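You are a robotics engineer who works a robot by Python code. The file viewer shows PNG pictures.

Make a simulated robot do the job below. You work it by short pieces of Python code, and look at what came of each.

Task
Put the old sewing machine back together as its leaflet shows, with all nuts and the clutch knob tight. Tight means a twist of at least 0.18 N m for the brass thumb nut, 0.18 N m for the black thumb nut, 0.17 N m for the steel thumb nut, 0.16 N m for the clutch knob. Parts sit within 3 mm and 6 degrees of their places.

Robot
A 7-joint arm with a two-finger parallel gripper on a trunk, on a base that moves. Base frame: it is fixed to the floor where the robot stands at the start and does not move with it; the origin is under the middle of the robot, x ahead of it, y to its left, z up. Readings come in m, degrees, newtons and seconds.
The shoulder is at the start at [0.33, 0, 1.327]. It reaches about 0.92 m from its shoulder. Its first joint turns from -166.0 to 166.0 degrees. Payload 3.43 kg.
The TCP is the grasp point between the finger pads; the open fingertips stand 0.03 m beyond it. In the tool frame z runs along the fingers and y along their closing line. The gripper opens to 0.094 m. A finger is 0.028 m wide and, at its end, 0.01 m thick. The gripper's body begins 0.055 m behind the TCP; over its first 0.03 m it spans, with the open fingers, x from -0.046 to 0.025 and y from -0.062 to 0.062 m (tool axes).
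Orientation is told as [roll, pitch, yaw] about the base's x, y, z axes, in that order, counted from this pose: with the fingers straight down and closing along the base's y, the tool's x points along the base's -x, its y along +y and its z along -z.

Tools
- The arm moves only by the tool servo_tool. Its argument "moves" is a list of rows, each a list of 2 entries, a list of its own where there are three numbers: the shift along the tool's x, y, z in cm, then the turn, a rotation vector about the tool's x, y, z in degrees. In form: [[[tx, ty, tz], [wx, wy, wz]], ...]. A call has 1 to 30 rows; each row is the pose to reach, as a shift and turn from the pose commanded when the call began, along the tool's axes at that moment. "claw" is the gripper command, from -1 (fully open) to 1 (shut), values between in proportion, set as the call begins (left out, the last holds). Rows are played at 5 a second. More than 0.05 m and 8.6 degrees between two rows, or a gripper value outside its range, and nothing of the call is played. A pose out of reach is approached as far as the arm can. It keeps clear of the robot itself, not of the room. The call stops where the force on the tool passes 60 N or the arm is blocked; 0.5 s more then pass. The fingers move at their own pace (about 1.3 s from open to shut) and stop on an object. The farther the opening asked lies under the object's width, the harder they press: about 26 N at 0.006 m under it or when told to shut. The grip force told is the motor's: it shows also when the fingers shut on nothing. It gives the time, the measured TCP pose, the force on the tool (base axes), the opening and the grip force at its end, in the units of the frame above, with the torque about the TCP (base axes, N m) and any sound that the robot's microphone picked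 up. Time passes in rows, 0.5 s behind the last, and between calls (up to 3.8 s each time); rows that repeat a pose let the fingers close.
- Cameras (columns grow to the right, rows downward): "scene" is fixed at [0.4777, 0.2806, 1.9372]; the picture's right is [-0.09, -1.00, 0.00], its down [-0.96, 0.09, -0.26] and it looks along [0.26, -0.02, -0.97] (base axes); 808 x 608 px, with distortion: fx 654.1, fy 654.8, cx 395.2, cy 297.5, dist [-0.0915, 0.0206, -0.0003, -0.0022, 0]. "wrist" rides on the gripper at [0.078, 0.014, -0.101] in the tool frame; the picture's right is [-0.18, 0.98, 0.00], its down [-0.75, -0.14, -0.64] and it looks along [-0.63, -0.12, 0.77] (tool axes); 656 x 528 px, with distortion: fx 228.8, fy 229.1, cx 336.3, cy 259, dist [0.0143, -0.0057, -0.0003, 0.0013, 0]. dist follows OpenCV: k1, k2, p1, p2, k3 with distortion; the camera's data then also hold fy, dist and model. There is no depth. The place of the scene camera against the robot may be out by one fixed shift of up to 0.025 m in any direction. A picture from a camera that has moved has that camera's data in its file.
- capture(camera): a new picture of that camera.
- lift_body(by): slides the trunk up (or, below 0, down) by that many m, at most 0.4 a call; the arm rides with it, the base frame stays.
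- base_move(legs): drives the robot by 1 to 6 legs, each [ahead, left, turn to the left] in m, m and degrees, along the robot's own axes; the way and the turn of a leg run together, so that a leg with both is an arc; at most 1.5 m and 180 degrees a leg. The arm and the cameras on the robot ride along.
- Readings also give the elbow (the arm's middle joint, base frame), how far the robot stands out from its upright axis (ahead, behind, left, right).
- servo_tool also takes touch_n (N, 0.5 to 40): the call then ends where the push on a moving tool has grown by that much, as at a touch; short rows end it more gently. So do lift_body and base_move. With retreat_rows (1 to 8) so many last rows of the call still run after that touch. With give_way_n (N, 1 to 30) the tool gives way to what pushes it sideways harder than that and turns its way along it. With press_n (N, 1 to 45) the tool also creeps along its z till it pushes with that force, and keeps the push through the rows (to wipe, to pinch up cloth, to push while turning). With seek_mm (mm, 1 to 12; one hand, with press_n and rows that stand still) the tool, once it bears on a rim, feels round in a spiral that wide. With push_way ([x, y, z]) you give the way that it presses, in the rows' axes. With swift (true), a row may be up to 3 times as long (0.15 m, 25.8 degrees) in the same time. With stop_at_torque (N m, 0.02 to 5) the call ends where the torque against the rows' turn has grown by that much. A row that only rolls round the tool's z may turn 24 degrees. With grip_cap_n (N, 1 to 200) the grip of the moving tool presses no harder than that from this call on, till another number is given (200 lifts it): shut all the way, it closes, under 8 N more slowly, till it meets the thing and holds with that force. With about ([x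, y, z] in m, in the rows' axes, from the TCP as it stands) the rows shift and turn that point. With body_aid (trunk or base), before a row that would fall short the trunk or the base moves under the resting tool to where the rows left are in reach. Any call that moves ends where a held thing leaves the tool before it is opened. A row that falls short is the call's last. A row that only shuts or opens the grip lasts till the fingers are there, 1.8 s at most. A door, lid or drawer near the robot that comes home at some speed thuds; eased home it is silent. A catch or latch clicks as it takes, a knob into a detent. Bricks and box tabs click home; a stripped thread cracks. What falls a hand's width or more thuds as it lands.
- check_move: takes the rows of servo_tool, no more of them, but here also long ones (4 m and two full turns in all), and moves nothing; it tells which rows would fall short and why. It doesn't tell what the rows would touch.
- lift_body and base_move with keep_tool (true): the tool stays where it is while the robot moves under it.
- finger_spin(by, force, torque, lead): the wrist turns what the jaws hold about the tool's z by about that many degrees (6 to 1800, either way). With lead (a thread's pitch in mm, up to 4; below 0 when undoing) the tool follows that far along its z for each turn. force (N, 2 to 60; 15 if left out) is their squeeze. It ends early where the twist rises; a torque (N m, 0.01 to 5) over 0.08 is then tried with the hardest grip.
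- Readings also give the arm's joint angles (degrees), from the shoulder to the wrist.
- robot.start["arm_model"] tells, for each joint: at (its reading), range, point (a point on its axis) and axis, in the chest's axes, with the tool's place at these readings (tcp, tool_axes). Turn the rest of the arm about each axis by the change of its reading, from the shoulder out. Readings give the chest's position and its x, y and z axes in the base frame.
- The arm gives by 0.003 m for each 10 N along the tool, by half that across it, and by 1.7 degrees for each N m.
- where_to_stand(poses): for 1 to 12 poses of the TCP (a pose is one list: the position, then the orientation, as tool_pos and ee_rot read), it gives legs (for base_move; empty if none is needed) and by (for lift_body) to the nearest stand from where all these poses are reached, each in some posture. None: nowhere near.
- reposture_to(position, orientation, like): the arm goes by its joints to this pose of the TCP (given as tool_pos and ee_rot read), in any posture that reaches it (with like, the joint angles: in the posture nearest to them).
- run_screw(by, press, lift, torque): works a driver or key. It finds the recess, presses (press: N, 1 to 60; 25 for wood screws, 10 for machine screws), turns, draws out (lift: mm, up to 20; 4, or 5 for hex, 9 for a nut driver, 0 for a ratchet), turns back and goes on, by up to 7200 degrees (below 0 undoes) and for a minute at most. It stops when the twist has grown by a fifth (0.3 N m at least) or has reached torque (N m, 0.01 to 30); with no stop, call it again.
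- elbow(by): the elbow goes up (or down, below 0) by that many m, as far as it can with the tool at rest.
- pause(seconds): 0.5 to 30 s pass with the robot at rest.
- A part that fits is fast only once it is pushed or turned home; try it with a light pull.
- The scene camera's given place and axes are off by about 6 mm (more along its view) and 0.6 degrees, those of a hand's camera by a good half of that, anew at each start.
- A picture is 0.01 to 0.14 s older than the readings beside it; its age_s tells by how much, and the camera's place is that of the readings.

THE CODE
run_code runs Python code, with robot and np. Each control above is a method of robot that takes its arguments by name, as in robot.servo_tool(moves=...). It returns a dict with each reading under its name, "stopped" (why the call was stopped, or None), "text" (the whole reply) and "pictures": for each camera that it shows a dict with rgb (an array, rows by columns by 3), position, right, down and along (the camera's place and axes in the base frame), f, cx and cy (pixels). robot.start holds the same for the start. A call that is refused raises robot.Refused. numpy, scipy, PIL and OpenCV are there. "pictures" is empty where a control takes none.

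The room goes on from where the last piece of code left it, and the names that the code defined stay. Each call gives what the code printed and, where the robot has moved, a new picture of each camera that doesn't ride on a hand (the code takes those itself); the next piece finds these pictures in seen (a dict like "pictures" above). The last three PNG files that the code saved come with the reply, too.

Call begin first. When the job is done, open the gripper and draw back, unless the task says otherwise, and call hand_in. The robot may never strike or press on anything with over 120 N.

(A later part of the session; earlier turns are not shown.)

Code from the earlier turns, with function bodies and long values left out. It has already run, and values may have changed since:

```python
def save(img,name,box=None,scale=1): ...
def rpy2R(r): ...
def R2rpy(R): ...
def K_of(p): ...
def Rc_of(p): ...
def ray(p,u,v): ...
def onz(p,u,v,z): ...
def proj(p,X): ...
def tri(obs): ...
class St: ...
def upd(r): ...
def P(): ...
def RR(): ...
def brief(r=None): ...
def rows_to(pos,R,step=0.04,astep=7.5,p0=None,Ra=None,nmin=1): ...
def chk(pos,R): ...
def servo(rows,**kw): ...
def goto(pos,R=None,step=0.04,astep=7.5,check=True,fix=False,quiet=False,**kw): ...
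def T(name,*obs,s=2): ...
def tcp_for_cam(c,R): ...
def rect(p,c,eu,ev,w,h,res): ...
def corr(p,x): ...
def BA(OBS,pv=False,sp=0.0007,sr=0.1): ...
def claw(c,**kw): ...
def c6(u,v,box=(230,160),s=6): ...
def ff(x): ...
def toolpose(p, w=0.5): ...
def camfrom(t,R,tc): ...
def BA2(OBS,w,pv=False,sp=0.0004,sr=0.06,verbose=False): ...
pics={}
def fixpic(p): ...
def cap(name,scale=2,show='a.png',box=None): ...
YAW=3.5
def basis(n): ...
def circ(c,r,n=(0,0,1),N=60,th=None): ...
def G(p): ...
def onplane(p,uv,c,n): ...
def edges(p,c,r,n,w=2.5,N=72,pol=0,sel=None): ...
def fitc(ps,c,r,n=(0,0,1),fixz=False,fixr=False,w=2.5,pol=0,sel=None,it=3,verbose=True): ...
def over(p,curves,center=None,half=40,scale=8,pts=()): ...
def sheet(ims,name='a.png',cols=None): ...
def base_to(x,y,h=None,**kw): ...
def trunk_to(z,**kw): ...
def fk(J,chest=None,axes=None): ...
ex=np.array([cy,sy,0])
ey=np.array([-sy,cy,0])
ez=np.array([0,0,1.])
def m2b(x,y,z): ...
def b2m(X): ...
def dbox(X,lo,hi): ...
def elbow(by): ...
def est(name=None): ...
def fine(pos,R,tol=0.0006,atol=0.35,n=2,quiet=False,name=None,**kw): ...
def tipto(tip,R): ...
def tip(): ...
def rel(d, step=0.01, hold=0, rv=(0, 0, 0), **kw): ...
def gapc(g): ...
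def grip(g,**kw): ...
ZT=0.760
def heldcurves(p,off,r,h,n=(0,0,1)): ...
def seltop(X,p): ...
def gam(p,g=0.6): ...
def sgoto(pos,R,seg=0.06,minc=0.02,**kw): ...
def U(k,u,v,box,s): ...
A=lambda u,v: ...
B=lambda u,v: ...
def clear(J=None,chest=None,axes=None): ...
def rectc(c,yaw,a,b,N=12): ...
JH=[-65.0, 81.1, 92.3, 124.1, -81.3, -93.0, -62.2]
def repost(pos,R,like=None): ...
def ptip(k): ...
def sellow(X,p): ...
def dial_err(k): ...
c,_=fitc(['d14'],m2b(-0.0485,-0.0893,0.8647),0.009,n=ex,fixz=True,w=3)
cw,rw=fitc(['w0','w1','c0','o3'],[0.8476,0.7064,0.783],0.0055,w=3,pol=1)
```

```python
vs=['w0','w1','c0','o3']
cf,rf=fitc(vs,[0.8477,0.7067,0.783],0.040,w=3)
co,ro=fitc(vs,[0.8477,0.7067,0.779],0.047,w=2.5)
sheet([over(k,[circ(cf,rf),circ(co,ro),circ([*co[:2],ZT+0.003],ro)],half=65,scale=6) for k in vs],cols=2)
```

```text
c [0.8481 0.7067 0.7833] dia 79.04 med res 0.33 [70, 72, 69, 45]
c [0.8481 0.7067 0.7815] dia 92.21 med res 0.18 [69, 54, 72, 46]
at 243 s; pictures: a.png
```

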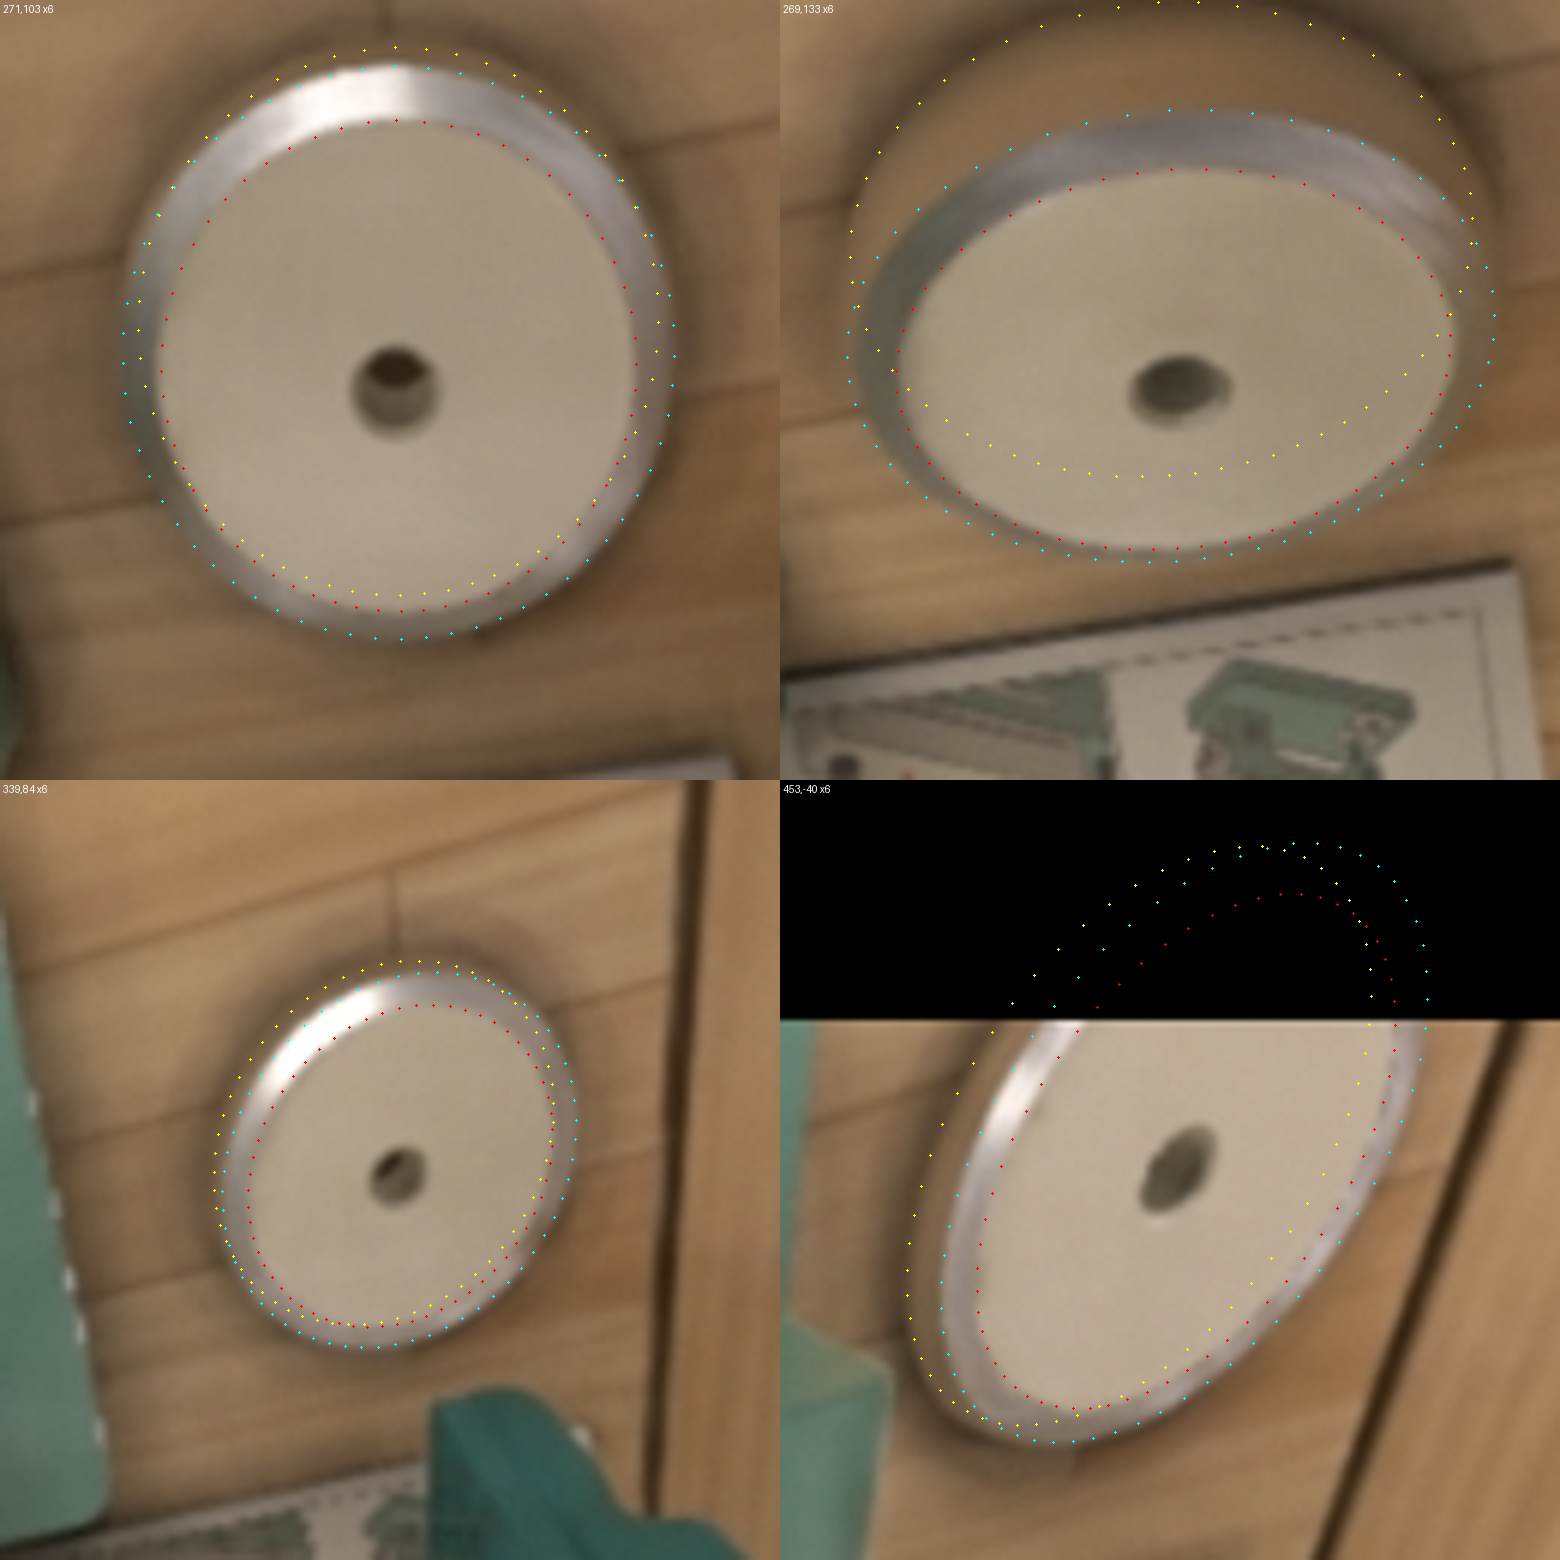

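```python
WC=np.array([0.848,0.7067,0.784])
sgoto([0.76,0.66,1.06],[0,0,YAW],seg=0.1)
sgoto([0.78,0.42,1.12],[0,0,YAW],seg=0.1)
base_to(0.12,0.0)
trunk_to(1.40,keep_tool=True)
sgoto([0.88,0.11,1.02],[0,0,YAW+60],seg=0.1)
sgoto([0.885,0.13,0.97],[0,-25,YAW+90],seg=0.05); est('s0')
save(pics['s0']['rgb'],'a.png',scale=2)
print(robot.check_move(moves=rows_to([0.885,0.13,0.925],rpy2R([0,-65,YAW+90]),0.02,10))['text'])
print(robot.check_move(moves=rows_to([0.885,0.13,0.91],rpy2R([0,-90,YAW+90]),0.02,10))['text'])
```

```text
t=246.1 pos=[0.7641, 0.6603, 1.0601] rot=[0.1, -0.1, 3.5] F=[0.5, 0.7, 0.6] M=[-0.05, 0.02, 0.0] gap=0.0936 grip=0.0 J=[-96.7, 80.8, 88.2, 106.3, -81.5, -94.1, -12.6] elb=[0.4406, 0.7411, 1.2458] | joints allow a turn about the tool's z of: [180.0, -160.0]
{'mach': 0.165, 'leaf': 0.216, 'back': 0.31, 'right': 0.667, 'table': 0.38}
t=249.2 pos=[0.778, 0.4206, 1.1194] rot=[-0.2, -0.2, 3.7] F=[0.1, 0.1, 0.2] M=[-0.03, 0.02, 0.02] gap=0.0936 grip=0.1 J=[-68.8, 81.4, 80.3, 124.6, -88.4, -102.5, -58.6] elb=[0.6186, 0.6998, 1.2552] | joints allow a turn about the tool's z of: [100.0, -110.0]
{'mach': 0.197, 'leaf': 0.257, 'back': 0.272, 'right': 0.668, 'table': 0.419}
t=251.8 pos=[0.7832, 0.0468, 1.1208] rot=[-0.3, -0.2, 3.7] F=[-0.7, -0.1, 0.0] M=[0.0, 0.01, -0.02] gap=0.0936 grip=0.1 J=[-68.9, 81.4, 80.3, 124.6, -88.4, -102.5, -58.4] elb=[0.622, 0.3265, 1.2525]
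[0.1213, -0.0008, -0.1] [0.4526, -0.0032, 1.3031] [0.764, 0.45, 0.407, 0.329]
t=253.8 pos=[0.7833, 0.0472, 1.1205] rot=[-0.3, -0.2, 3.7] F=[-0.5, -0.6, 0.8] M=[0.01, 0.0, 0.0] gap=0.0936 grip=0.1 J=[-71.6, 73.9, 92.3, 123.6, -75.3, -96.7, -55.0] elb=[0.5993, 0.3205, 1.2958]
[0.4533, -0.0034, 1.3991]
t=257.3 pos=[0.8796, 0.109, 1.0195] rot=[0.0, 0.3, 63.5] F=[-1.3, 0.5, -0.5] M=[-0.02, -0.03, 0.02] gap=0.0936 grip=0.0 J=[-69.6, 62.0, 90.8, 97.4, -62.3, -92.8, -90.8] elb=[0.6036, 0.2902, 1.2252] | joints allow a turn about the tool's z of: [260.0, -100.0]
{'mach': 0.163, 'leaf': 0.23, 'back': 0.209, 'right': 0.296, 'table': 0.339}
t=259.3 pos=[0.8852, 0.1308, 0.9695] rot=[0.3, -25.0, 93.5] F=[-1.0, 0.0, -0.6] M=[-0.01, 0.01, 0.01] gap=0.0936 grip=0.1 J=[-60.8, 59.7, 95.1, 94.0, -39.8, -103.3, -126.9] elb=[0.6396, 0.2599, 1.2082] | joints allow a turn about the tool's z of: [320.0, -60.0]
{'mach': 0.143, 'leaf': 0.242, 'back': 0.197, 'right': 0.296, 'table': 0.277}
every row is in reach
every row is in reach
at 259 s; pictures: scene, a.png
```

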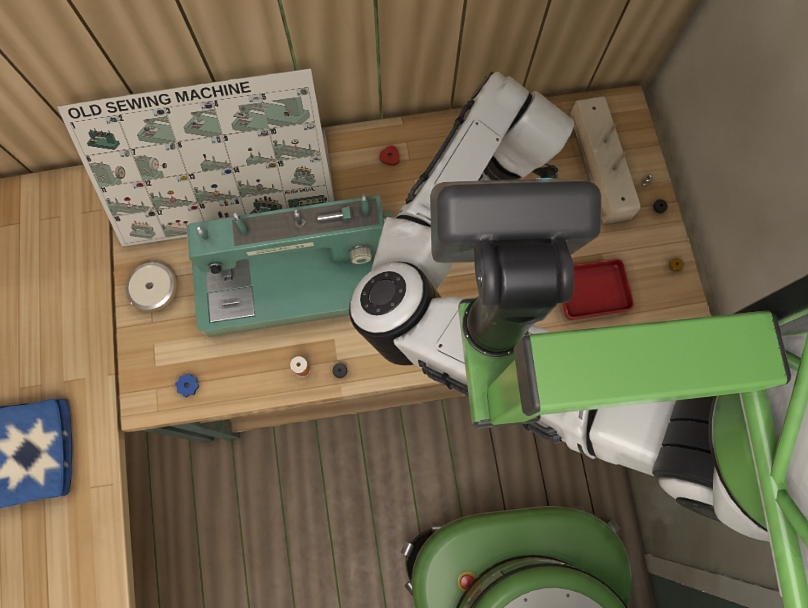

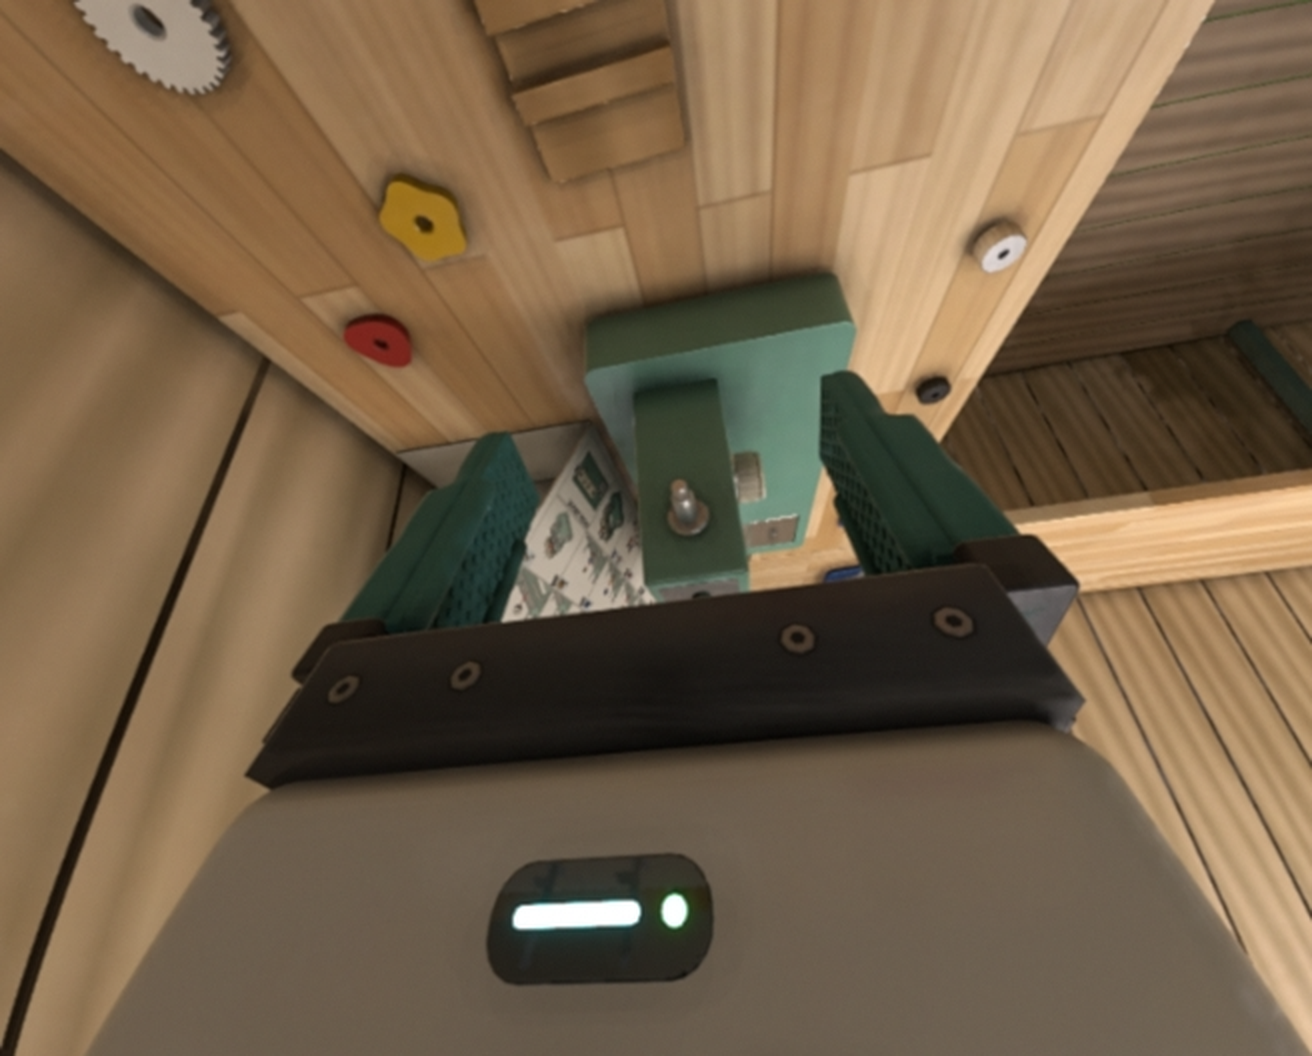

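```python
elbow(0.12)
sgoto([0.885,0.145,0.94],[0,-45,YAW+90],seg=0.02); est('s1')
elbow(0.08)
sgoto([0.885,0.155,0.922],[0,-65,YAW+90],seg=0.01); est('s2')
sheet([over(k,[[m2b(0,-0.15,0.912)]],half=45,scale=6) for k in ('s0','s1','s2')])
```

```text
t=260.7 pos=[0.8853, 0.1306, 0.9695] rot=[0.3, -24.9, 93.4] F=[0.1, 0.5, -0.5] M=[0.0, 0.02, 0.02] gap=0.0936 grip=0.0 J=[-50.2, 82.7, 119.3, 90.7, -64.8, -80.6, -143.7] elb=[0.7119, 0.2553, 1.3386]
{'mach': 0.163, 'leaf': 0.253, 'back': 0.185, 'right': 0.295, 'table': 0.278}
t=262.3 pos=[0.8844, 0.1453, 0.9397] rot=[0.0, -44.8, 93.8] F=[0.1, -0.1, 1.1] M=[0.01, -0.01, -0.01] gap=0.0936 grip=0.1 J=[-40.1, 78.1, 124.6, 82.7, -55.4, -93.0, -150.6] elb=[0.7473, 0.1998, 1.3039] | joints allow a turn about the tool's z of: [330.0, -50.0]
{'mach': 0.143, 'leaf': 0.253, 'back': 0.182, 'right': 0.285, 'table': 0.221}
t=263.4 pos=[0.8844, 0.1457, 0.94] rot=[-0.2, -44.7, 93.8] F=[-0.8, 0.5, 0.1] M=[0.0, 0.01, -0.03] gap=0.0936 grip=0.0 J=[-26.6, 90.0, 145.8, 81.3, -75.6, -74.9, -158.6] elb=[0.7926, 0.1432, 1.3662]
{'mach': 0.142, 'leaf': 0.268, 'back': 0.178, 'right': 0.288, 'table': 0.222}
t=265.6 pos=[0.8856, 0.1565, 0.9212] rot=[0.0, -64.9, 93.6] F=[-0.4, -0.2, 0.6] M=[0.0, 0.04, 0.02] gap=0.0936 grip=0.1 J=[-21.5, 77.8, 143.4, 67.5, -65.0, -94.1, -157.9] elb=[0.7932, 0.1053, 1.2933] | joints allow a turn about the tool's z of: [330.0, -30.0]
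{'mach': 0.133, 'leaf': 0.279, 'back': 0.175, 'right': 0.257, 'table': 0.165}
at 266 s; pictures: scene, a.png
```

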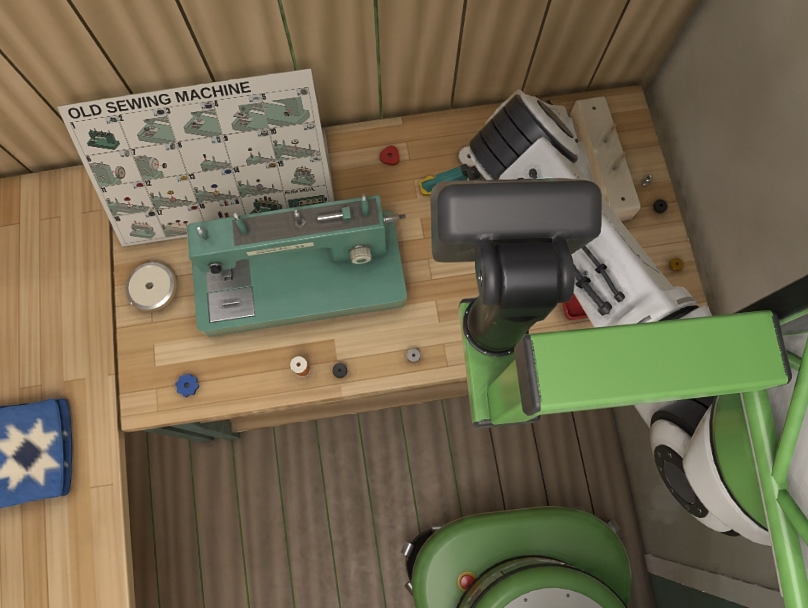

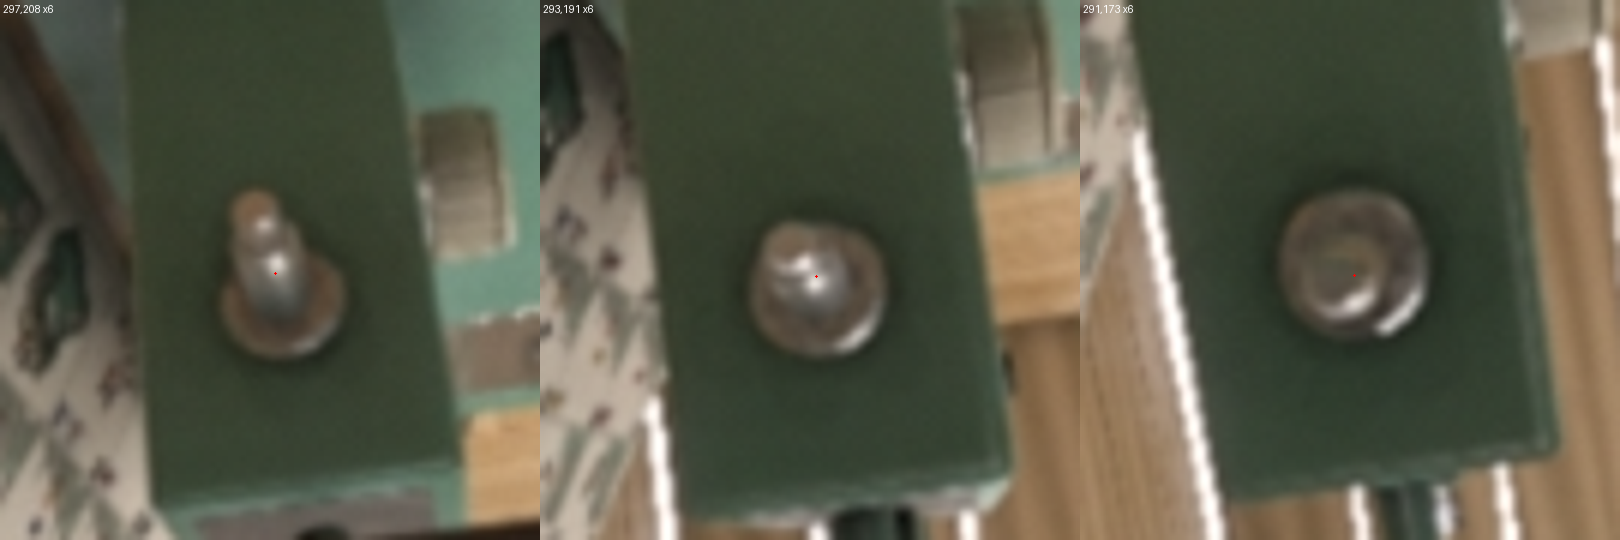

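```python
sgoto([0.887,0.155,0.91],[0,-89.9,YAW+90],seg=0.005); est('s3')
sgoto([0.885,0.145,0.94],[0,-45,YAW+90],seg=0.02)
sgoto([0.885,0.15,1.0],[0,0,YAW+60],seg=0.04)
sgoto([0.86,0.20,1.0],[0,0,YAW],seg=0.04); est('s4')
cs,rs=fitc(['s0','s1','s2','s3'],m2b(0,-0.139,0.911),0.012,n=ey,w=3); print(b2m(cs))
def shaftcurves(z=0.911,x=0): return [circ(m2b(x,-0.139,z),0.012,ey),circ(m2b(x,-0.165,z),0.006,ey,N=16),circ(m2b(x,-0.175,z),0.004,ey,N=16)]
sheet([over(k,shaftcurves(cs[2],b2m(cs)[0]),center=m2b(0,-0.155,0.911),half=40,scale=7) for k in ('s0','s1','s2','s3','s4','o2')])
```

```text
t=268.3 pos=[0.8878, 0.1551, 0.9105] rot=[-85.0, -89.6, 178.6] F=[-0.1, 0.2, 0.9] M=[-0.01, 0.0, 0.01] gap=0.0936 grip=0.0 J=[-12.9, 61.5, 138.1, 42.1, -47.5, -112.0, -149.0] elb=[0.7625, 0.041, 1.2006] | joints allow a turn about the tool's z of: [320.0, -20.0]
{'mach': 0.139, 'leaf': 0.295, 'back': 0.177, 'right': 0.236, 'table': 0.09}
t=270.5 pos=[0.8877, 0.1439, 0.9401] rot=[0.0, -45.1, 93.6] F=[0.3, -0.7, 0.1] M=[-0.01, 0.04, -0.01] gap=0.0936 grip=0.0 J=[-39.2, 78.5, 125.0, 81.8, -56.2, -92.5, -150.4] elb=[0.7483, 0.2009, 1.3055] | joints allow a turn about the tool's z of: [330.0, -50.0]
{'mach': 0.145, 'leaf': 0.254, 'back': 0.177, 'right': 0.283, 'table': 0.222}
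t=273.8 pos=[0.887, 0.149, 1.0003] rot=[-0.4, 0.2, 63.6] F=[-0.1, -0.1, -0.2] M=[0.0, 0.02, -0.04] gap=0.0936 grip=0.1 J=[-65.7, 83.4, 114.2, 91.1, -82.3, -65.7, -92.2] elb=[0.6381, 0.3169, 1.3411] | joints allow a turn about the tool's z of: [30.0, -80.0]
{'mach': 0.121, 'leaf': 0.192, 'back': 0.201, 'right': 0.295, 'table': 0.32}
t=277.1 pos=[0.8617, 0.1991, 1.0007] rot=[0.0, -0.1, 3.2] F=[-0.4, 0.0, 0.4] M=[0.02, -0.01, 0.0] gap=0.0936 grip=0.1 J=[-73.6, 81.7, 112.3, 91.6, -80.6, -68.1, -24.6] elb=[0.5894, 0.3388, 1.3334] | joints allow a turn about the tool's z of: [50.0, -150.0]
{'mach': 0.087, 'leaf': 0.177, 'back': 0.229, 'right': 0.295, 'table': 0.32}
c [0.8835 0.2619 0.9114] dia 23.98 med res 0.27 [63, 72, 66, 67]
[ 0.0006 -0.1369  0.9114]
at 277 s; pictures: scene, a.png
```

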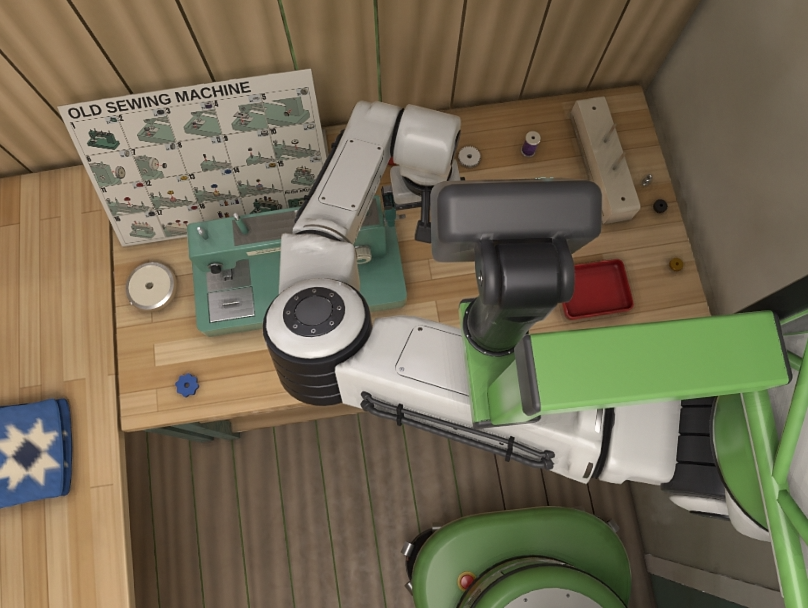

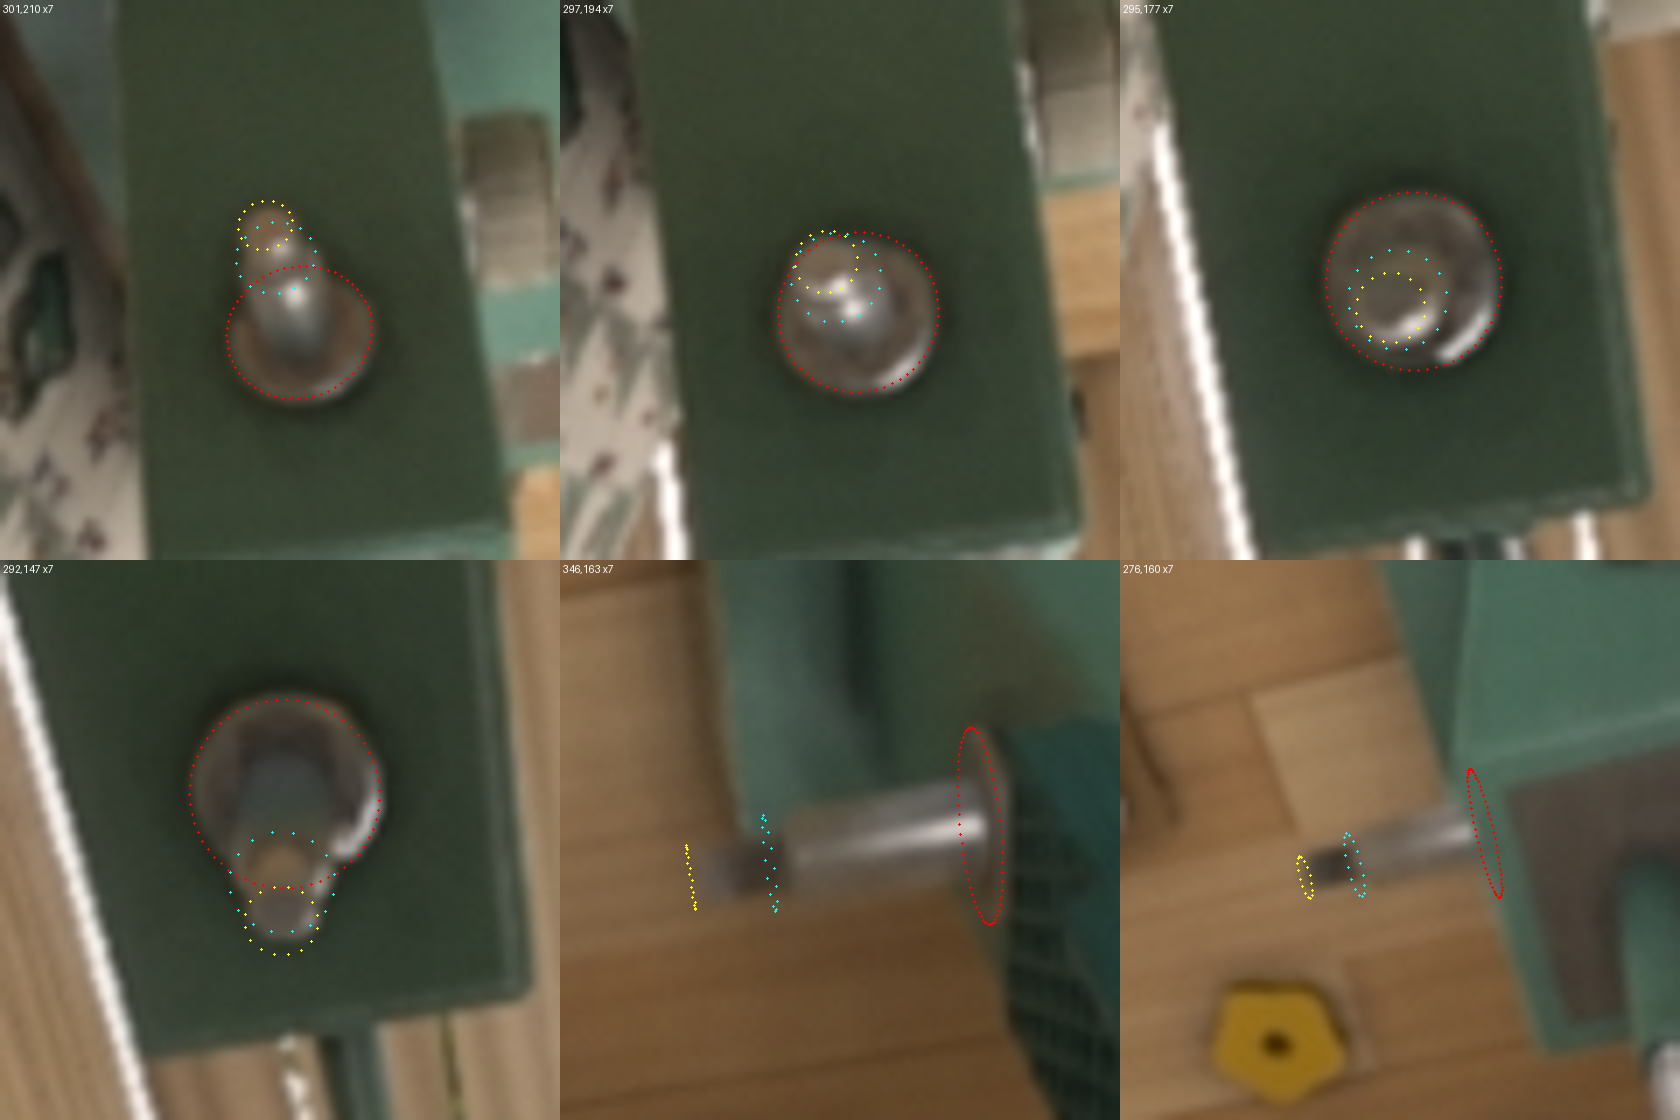

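```python
sgoto([0.80,0.08,1.12],[0,0,YAW],seg=0.1)
trunk_to(1.36,keep_tool=True)
base_to(0.12,0.37)
sgoto([0.76,0.68,1.06],[0,0,YAW+40],seg=0.1)
WY=135; Rw=rpy2R([0,25,WY]); lean=np.array([np.cos(np.radians(WY)),np.sin(np.radians(WY)),0]); side=np.cross(ez,lean)
sgoto(tipto(WC+0.03*lean+[0,0,0.12],Rw),Rw)
sgoto(tipto(WC+0.02*lean+[0,0,0.02],Rw),Rw); est('w2')
c,_=fitc(['w2'],[0.848,0.7067,0.7833],0.0395,fixz=True,w=3); print((c-ptip('w2'))@lean,(c-ptip('w2'))@side)
save(pics['w2']['rgb'],'a.png',(180,60,480,320),4)
```

```text
t=279.2 pos=[0.8017, 0.0798, 1.1201] rot=[0.0, 0.0, 3.4] F=[0.2, 0.5, 0.2] M=[0.01, 0.01, -0.03] gap=0.0936 grip=0.1 J=[-73.3, 81.8, 96.5, 119.0, -79.7, -88.3, -49.7] elb=[0.5934, 0.3383, 1.3395] | joints allow a turn about the tool's z of: [20.0, -130.0]
{'mach': 0.265, 'leaf': 0.348, 'back': 0.275, 'right': 0.294, 'table': 0.44}
t=280.3 pos=[0.8014, 0.08, 1.1205] rot=[0.0, 0.0, 3.2] F=[0.6, 0.0, 0.8] M=[-0.01, -0.01, 0.01] gap=0.0936 grip=0.1 J=[-73.3, 82.9, 94.5, 119.6, -81.7, -89.6, -49.9] elb=[0.5956, 0.3382, 1.3319] | out of reach, approached as far as the arm can: row 1
[0.4529, -0.0027, 1.3818]
t=283.0 pos=[0.7994, 0.4515, 1.1189] rot=[-0.1, 0.1, 3.2] F=[-0.1, 0.2, 0.4] M=[0.02, -0.04, 0.02] gap=0.0936 grip=0.1 J=[-73.4, 82.8, 94.5, 119.5, -81.6, -89.5, -49.8] elb=[0.5915, 0.7073, 1.3316]
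[0.1197, 0.3696, -0.2] [0.4511, 0.3668, 1.3812] [0.771, 0.45, 0.417, 0.325]
t=286.1 pos=[0.7601, 0.6817, 1.0612] rot=[0.3, -0.1, 43.4] F=[-0.3, 0.2, 0.2] M=[-0.02, 0.01, 0.04] gap=0.0936 grip=0.1 J=[-98.0, 79.3, 98.4, 101.0, -77.6, -84.2, -48.0] elb=[0.4361, 0.7323, 1.3089] | joints allow a turn about the tool's z of: [220.0, -140.0]
{'mach': 0.178, 'leaf': 0.219, 'back': 0.317, 'right': 0.664, 'table': 0.382}
t=291.1 pos=[0.8193, 0.7383, 0.9316] rot=[0.1, 24.8, 135.2] F=[-0.7, 0.9, 0.2] M=[0.0, 0.01, 0.02] gap=0.0936 grip=0.1 J=[-95.7, 56.8, 89.4, 66.4, -83.8, -71.2, -102.3] elb=[0.4584, 0.6798, 1.1814] | joints allow a turn about the tool's z of: [270.0, -70.0]
{'mach': 0.172, 'leaf': 0.137, 'back': 0.298, 'right': 0.665, 'table': 0.24}
t=292.6 pos=[0.8247, 0.7297, 0.8302] rot=[0.0, 24.7, 135.1] F=[0.9, 0.7, 0.0] M=[0.0, 0.02, 0.03] gap=0.0936 grip=0.0 J=[-89.1, 50.1, 89.9, 50.0, -84.6, -62.6, -91.1] elb=[0.4919, 0.6512, 1.1437] | joints allow a turn about the tool's z of: [260.0, -80.0]
{'mach': 0.138, 'leaf': 0.131, 'back': 0.294, 'right': 0.665, 'table': 0.138}
c [0.8487 0.7069 0.7833] dia 79.24 med res 0.11 [72]
-0.019462344681582484 -9.68608322259627e-05
at 293 s; pictures: scene, a.png
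```

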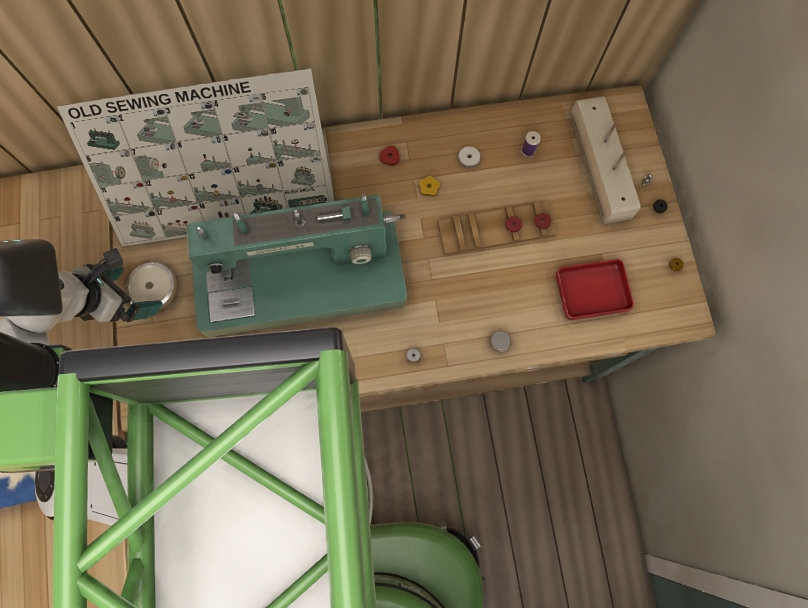

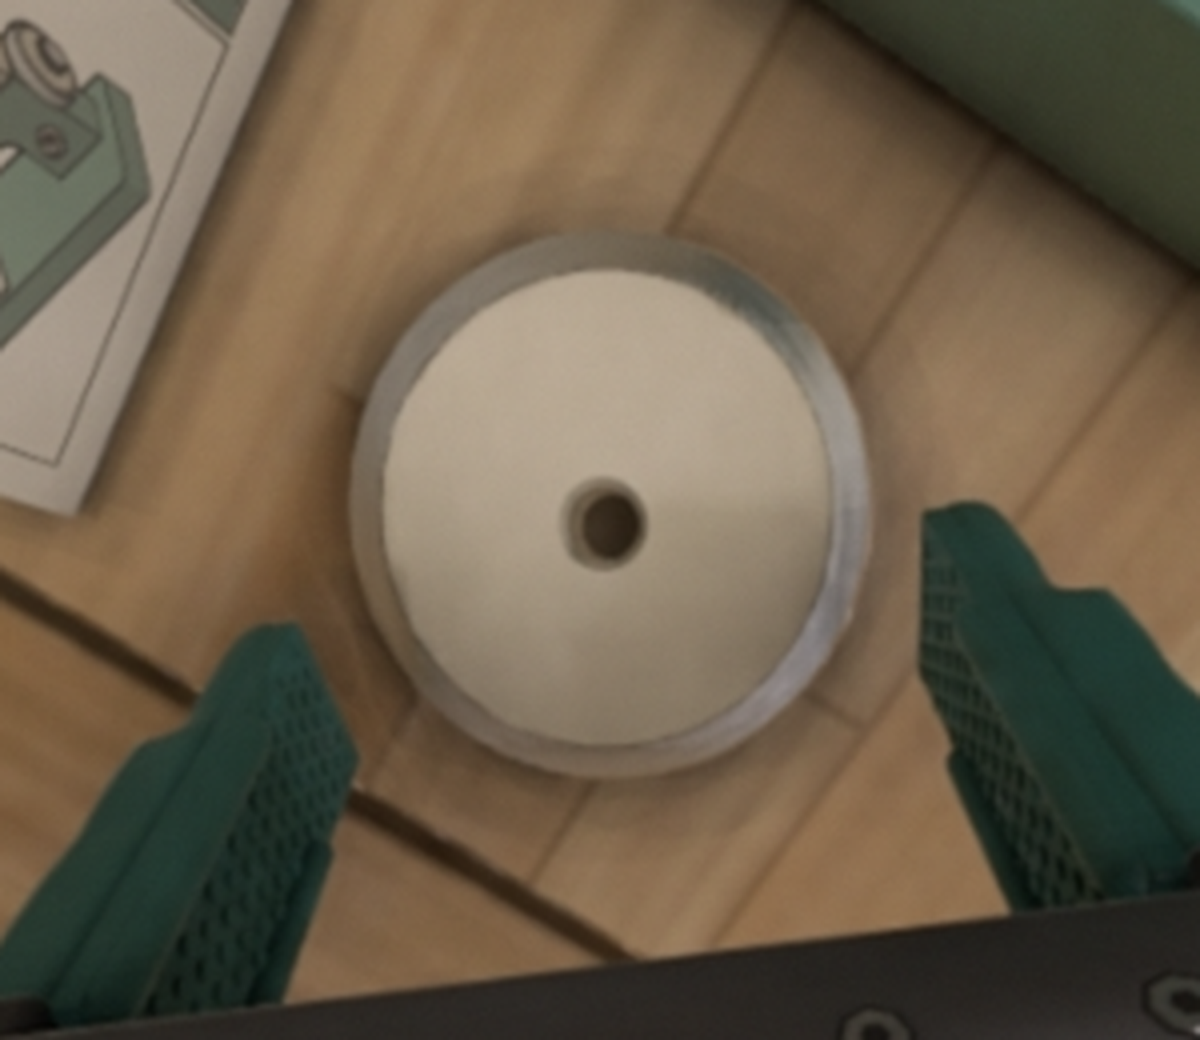

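```python
d=np.array([c[0],c[1],ZT+0.0075])+0.028*lean-ptip('w2'); r=rel(d,step=0.005,touch_n=3,hold=1)
est('w3'); c,_=fitc(['w3'],[0.848,0.7067,0.7833],0.0395,fixz=True,w=3); e=c-ptip('w3'); print(e@lean,e@side,ptip('w3'))
if not r['stopped']:
    r=rel((e@lean-0.001)*lean+(e@side)*side,step=0.002,touch_n=4,hold=1)
    est('w4'); c,_=fitc(['w4'],[0.848,0.7067,0.7833],0.0395,fixz=True,w=3); e=c-ptip('w4'); print(e@lean,e@side,ptip('w4'))
    save(pics['w4']['rgb'],'a.png',(180,60,480,320),4)
```

```text
t=294.9 pos=[0.8196, 0.7352, 0.7956] rot=[0.0, 24.6, 135.1] F=[-0.4, 0.2, 0.0] M=[0.01, -0.02, 0.01] gap=0.0936 grip=0.1 J=[-85.4, 47.5, 86.9, 40.6, -85.8, -60.5, -83.6] elb=[0.5119, 0.6359, 1.1302] | joints allow a turn about the tool's z of: [250.0, -90.0]
c [0.8492 0.7072 0.7833] dia 78.91 med res 0.07 [71]
-0.027870355681244588 -0.0005645920112510222 [0.8291 0.7265 0.7685]
t=297.6 pos=[0.833, 0.7235, 0.7948] rot=[0.0, 24.7, 135.1] F=[0.4, -1.7, 0.8] M=[-0.04, 0.01, 0.01] gap=0.0941 grip=0.8 J=[-83.9, 47.1, 86.5, 41.0, -85.2, -59.9, -85.4] elb=[0.5161, 0.6352, 1.1322] STOP:stopped in row 11: the force on the tool changed by as much as was asked; the commanded pose now lies on the row's line, as far along as the tool got | joints allow a turn about the tool's z of: [250.0, -80.0] | stopped in row 11: the force on the tool changed by as much as was asked; the commanded pose now lies on the row's line, as far along as the tool got
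c [0.8472 0.7083 0.7833] dia 78.66 med res 0.24 [29]
-0.007886349663936604 0.0006874665019477085 [0.8422 0.7144 0.7677]
at 298 s; pictures: scene, a.png
```

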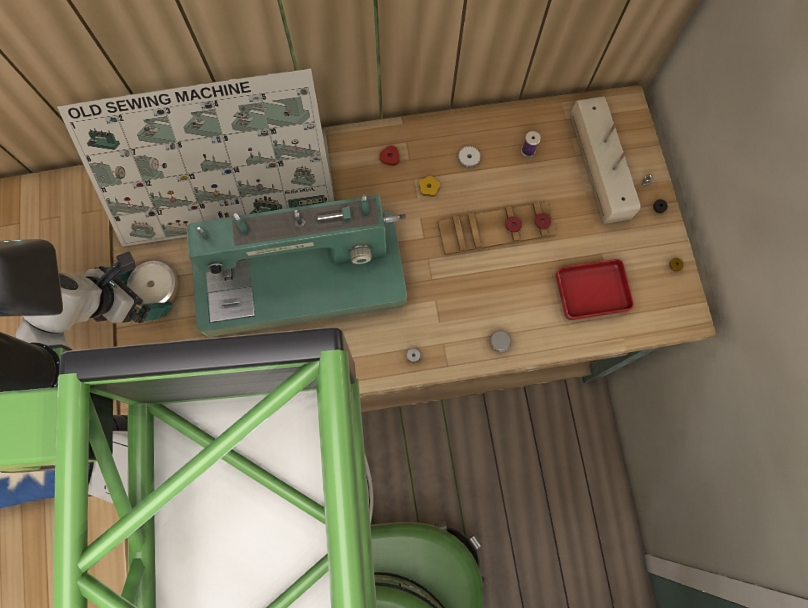

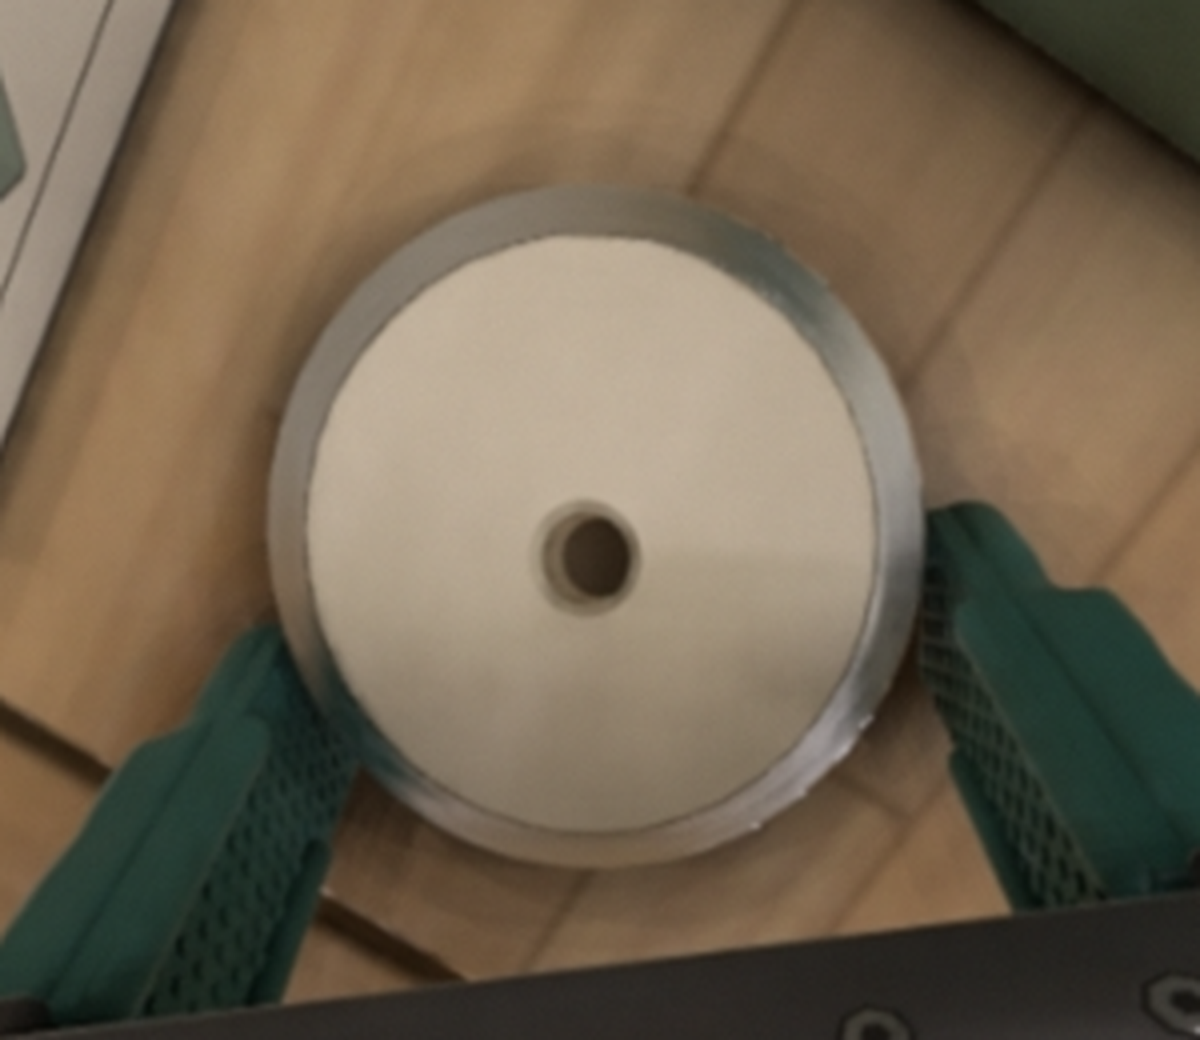

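```python
p=pics['w4']; h=onz(p,*c6(586,557,(180,60),4),0.7835); 
c,r_=fitc(['w4'],h,0.0395,fixz=True,w=3); e=c-ptip('w4'); print(h,e@lean,e@side)
for z in (0.781,0.776,0.772):
    co,ro=fitc(['w4'],[c[0],c[1],z],0.0465,fixz=True,w=4)
co,ro=fitc(['w2','w3'],[0.849,0.707,0.775],0.047,w=3,fixz=True)
sheet([over('w4',[circ(c,r_),circ([c[0],c[1],0.781],0.046)],half=100,scale=5)])
```

```text
c [0.8524 0.7046 0.7835] dia 78.55 med res 0.06 [68]
[0.8523 0.7043 0.7835] -0.014186378402303875 -0.000286045203868871
c [0.8522 0.7047 0.781 ] dia 92.4 med res 0.08 [69]
c [0.8526 0.7051 0.776 ] dia 95.86 med res 0.1 [69]
c [0.8509 0.7027 0.772 ] dia 92.33 med res 0.26 [42]
c [0.8493 0.7073 0.775 ] dia 96.2 med res 0.2 [69, 57]
at 298 s; pictures: a.png
```

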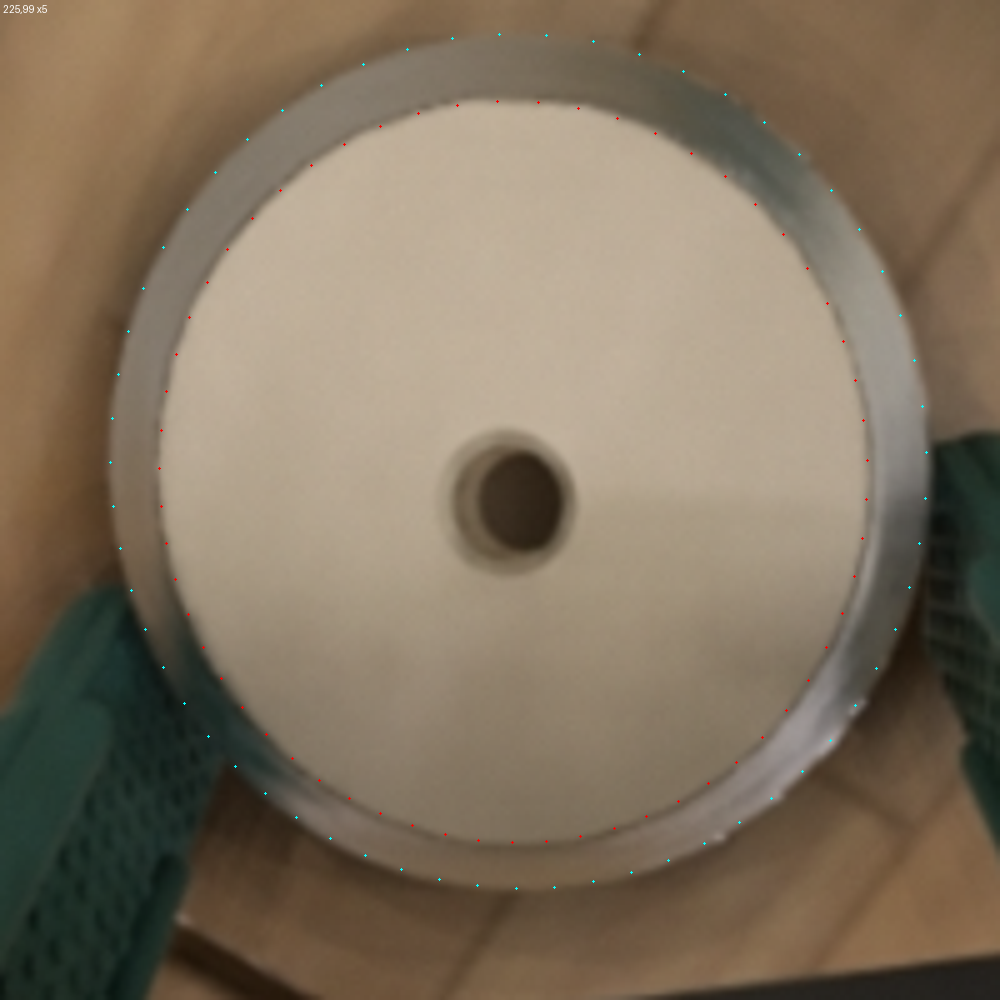

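```python
rel(0.012*lean,step=0.003,touch_n=6)
rel([0,0,0.03],step=0.006,touch_n=6)
est('w5'); 
def wheelc(k,c0):
    c,_=fitc([k],c0,0.0393,fixz=True,w=8,it=1,verbose=False); c,_=fitc([k],c,0.0393,fixz=True,w=4); e=c-ptip(k); print('lean',e@lean,'side',e@side,ptip(k)); return c
c=wheelc('w5',[0.852,0.7046,0.7835])
sheet([over('w5',[circ(c,0.0393)],half=100,scale=4)])
```

```text
t=298.9 pos=[0.824, 0.7331, 0.7952] rot=[-0.1, 24.6, 135.1] F=[0.8, 0.6, 0.2] M=[-0.01, 0.03, -0.04] gap=0.0937 grip=0.0 J=[-84.9, 47.2, 86.2, 40.7, -85.1, -60.5, -84.1] elb=[0.5141, 0.6382, 1.1322] | joints allow a turn about the tool's z of: [250.0, -90.0]
t=300.6 pos=[0.8222, 0.7336, 0.8251] rot=[0.0, 24.6, 135.1] F=[0.9, 0.1, -0.1] M=[-0.04, -0.01, -0.03] gap=0.0937 grip=0.0 J=[-88.8, 48.8, 87.4, 48.5, -82.7, -63.3, -89.5] elb=[0.4951, 0.6449, 1.138] | joints allow a turn about the tool's z of: [260.0, -80.0]
c [0.8507 0.7058 0.7835] dia 79.37 med res 0.13 [70]
lean -0.02612258074759422 side -0.00023780589884268665 [0.8321 0.7241 0.7985]
at 301 s; pictures: scene, a.png
```

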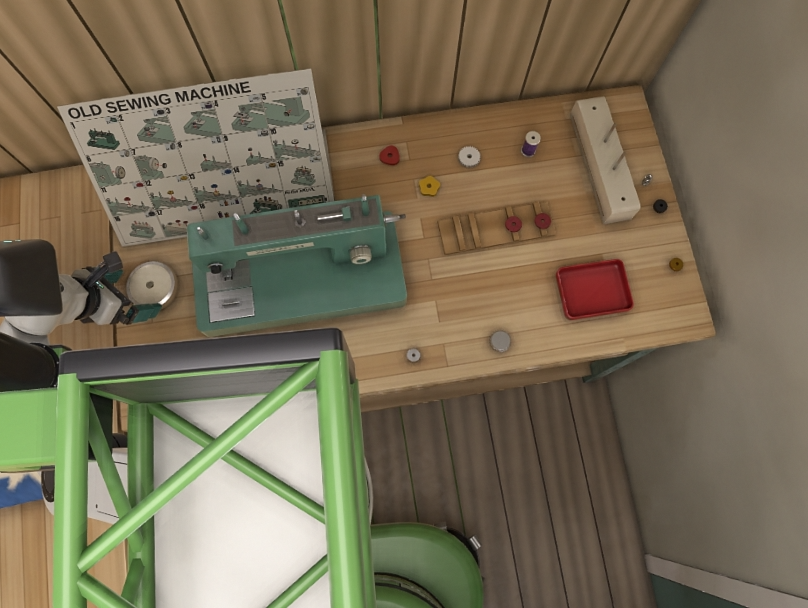

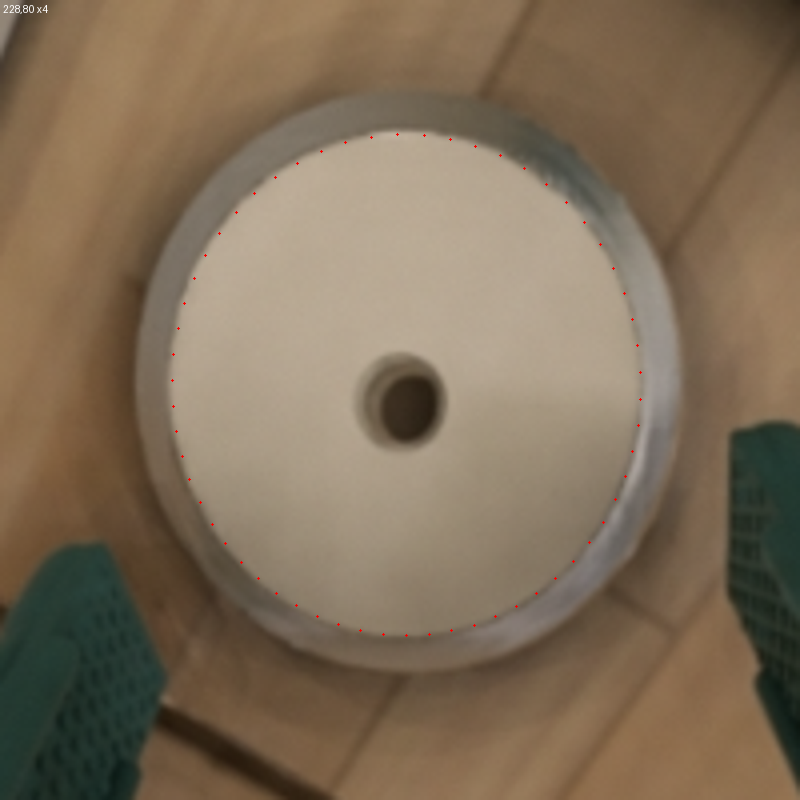

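```python
e=c-ptip('w5'); rel((e@lean-0.005)*lean+(e@side)*side+[0,0,-0.004],step=0.008,hold=1,touch_n=4)
est('w6'); c=wheelc('w6',c); e=c-ptip('w6')
if abs(e@side)>0.0003:
    rel((e@side)*side,hold=2); est('w6'); c=wheelc('w6',c)
dz=ZT+0.0078-ptip('w6')[2]
r=rel([0,0,dz],step=0.001,touch_n=10)
est('w7'); c=wheelc('w7',c)
sheet([over('w7',[circ(c,0.0393)],half=100,scale=4)])
```

```text
t=302.4 pos=[0.8447, 0.7095, 0.8208] rot=[0.0, 24.6, 135.1] F=[-0.6, -0.3, 1.1] M=[-0.01, 0.02, -0.03] gap=0.0937 grip=0.0 J=[-86.0, 48.0, 87.0, 49.1, -81.5, -62.0, -92.8] elb=[0.508, 0.6393, 1.1362] | joints allow a turn about the tool's z of: [260.0, -80.0]
c [0.8503 0.7052 0.7835] dia 78.56 med res 0.12 [68]
lean 0.005937909406995625 side -0.00015753165135086865 [0.8544 0.7009 0.7939]
t=305.4 pos=[0.8451, 0.7112, 0.8119] rot=[0.3, 24.6, 135.1] F=[0.5, -0.1, 1.3] M=[-0.05, 0.03, 0.07] gap=0.0942 grip=0.7 J=[-84.6, 47.4, 86.0, 46.3, -81.9, -61.4, -90.9] elb=[0.5157, 0.6391, 1.1325] STOP:stopped in row 13: the force on the tool changed by as much as was asked; the commanded pose now lies on the row's line, as far along as the tool got | joints allow a turn about the tool's z of: [260.0, -80.0] | stopped in row 13: the force on the tool changed by as much as was asked; the commanded pose now lies on the row's line, as far along as the tool got
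c [0.8515 0.7051 0.7835] dia 79.1 med res 0.14 [68]
lean 0.004145115746813431 side 0.00023368836287769655 [0.8546 0.7023 0.7851]
at 305 s; pictures: scene, a.png
```

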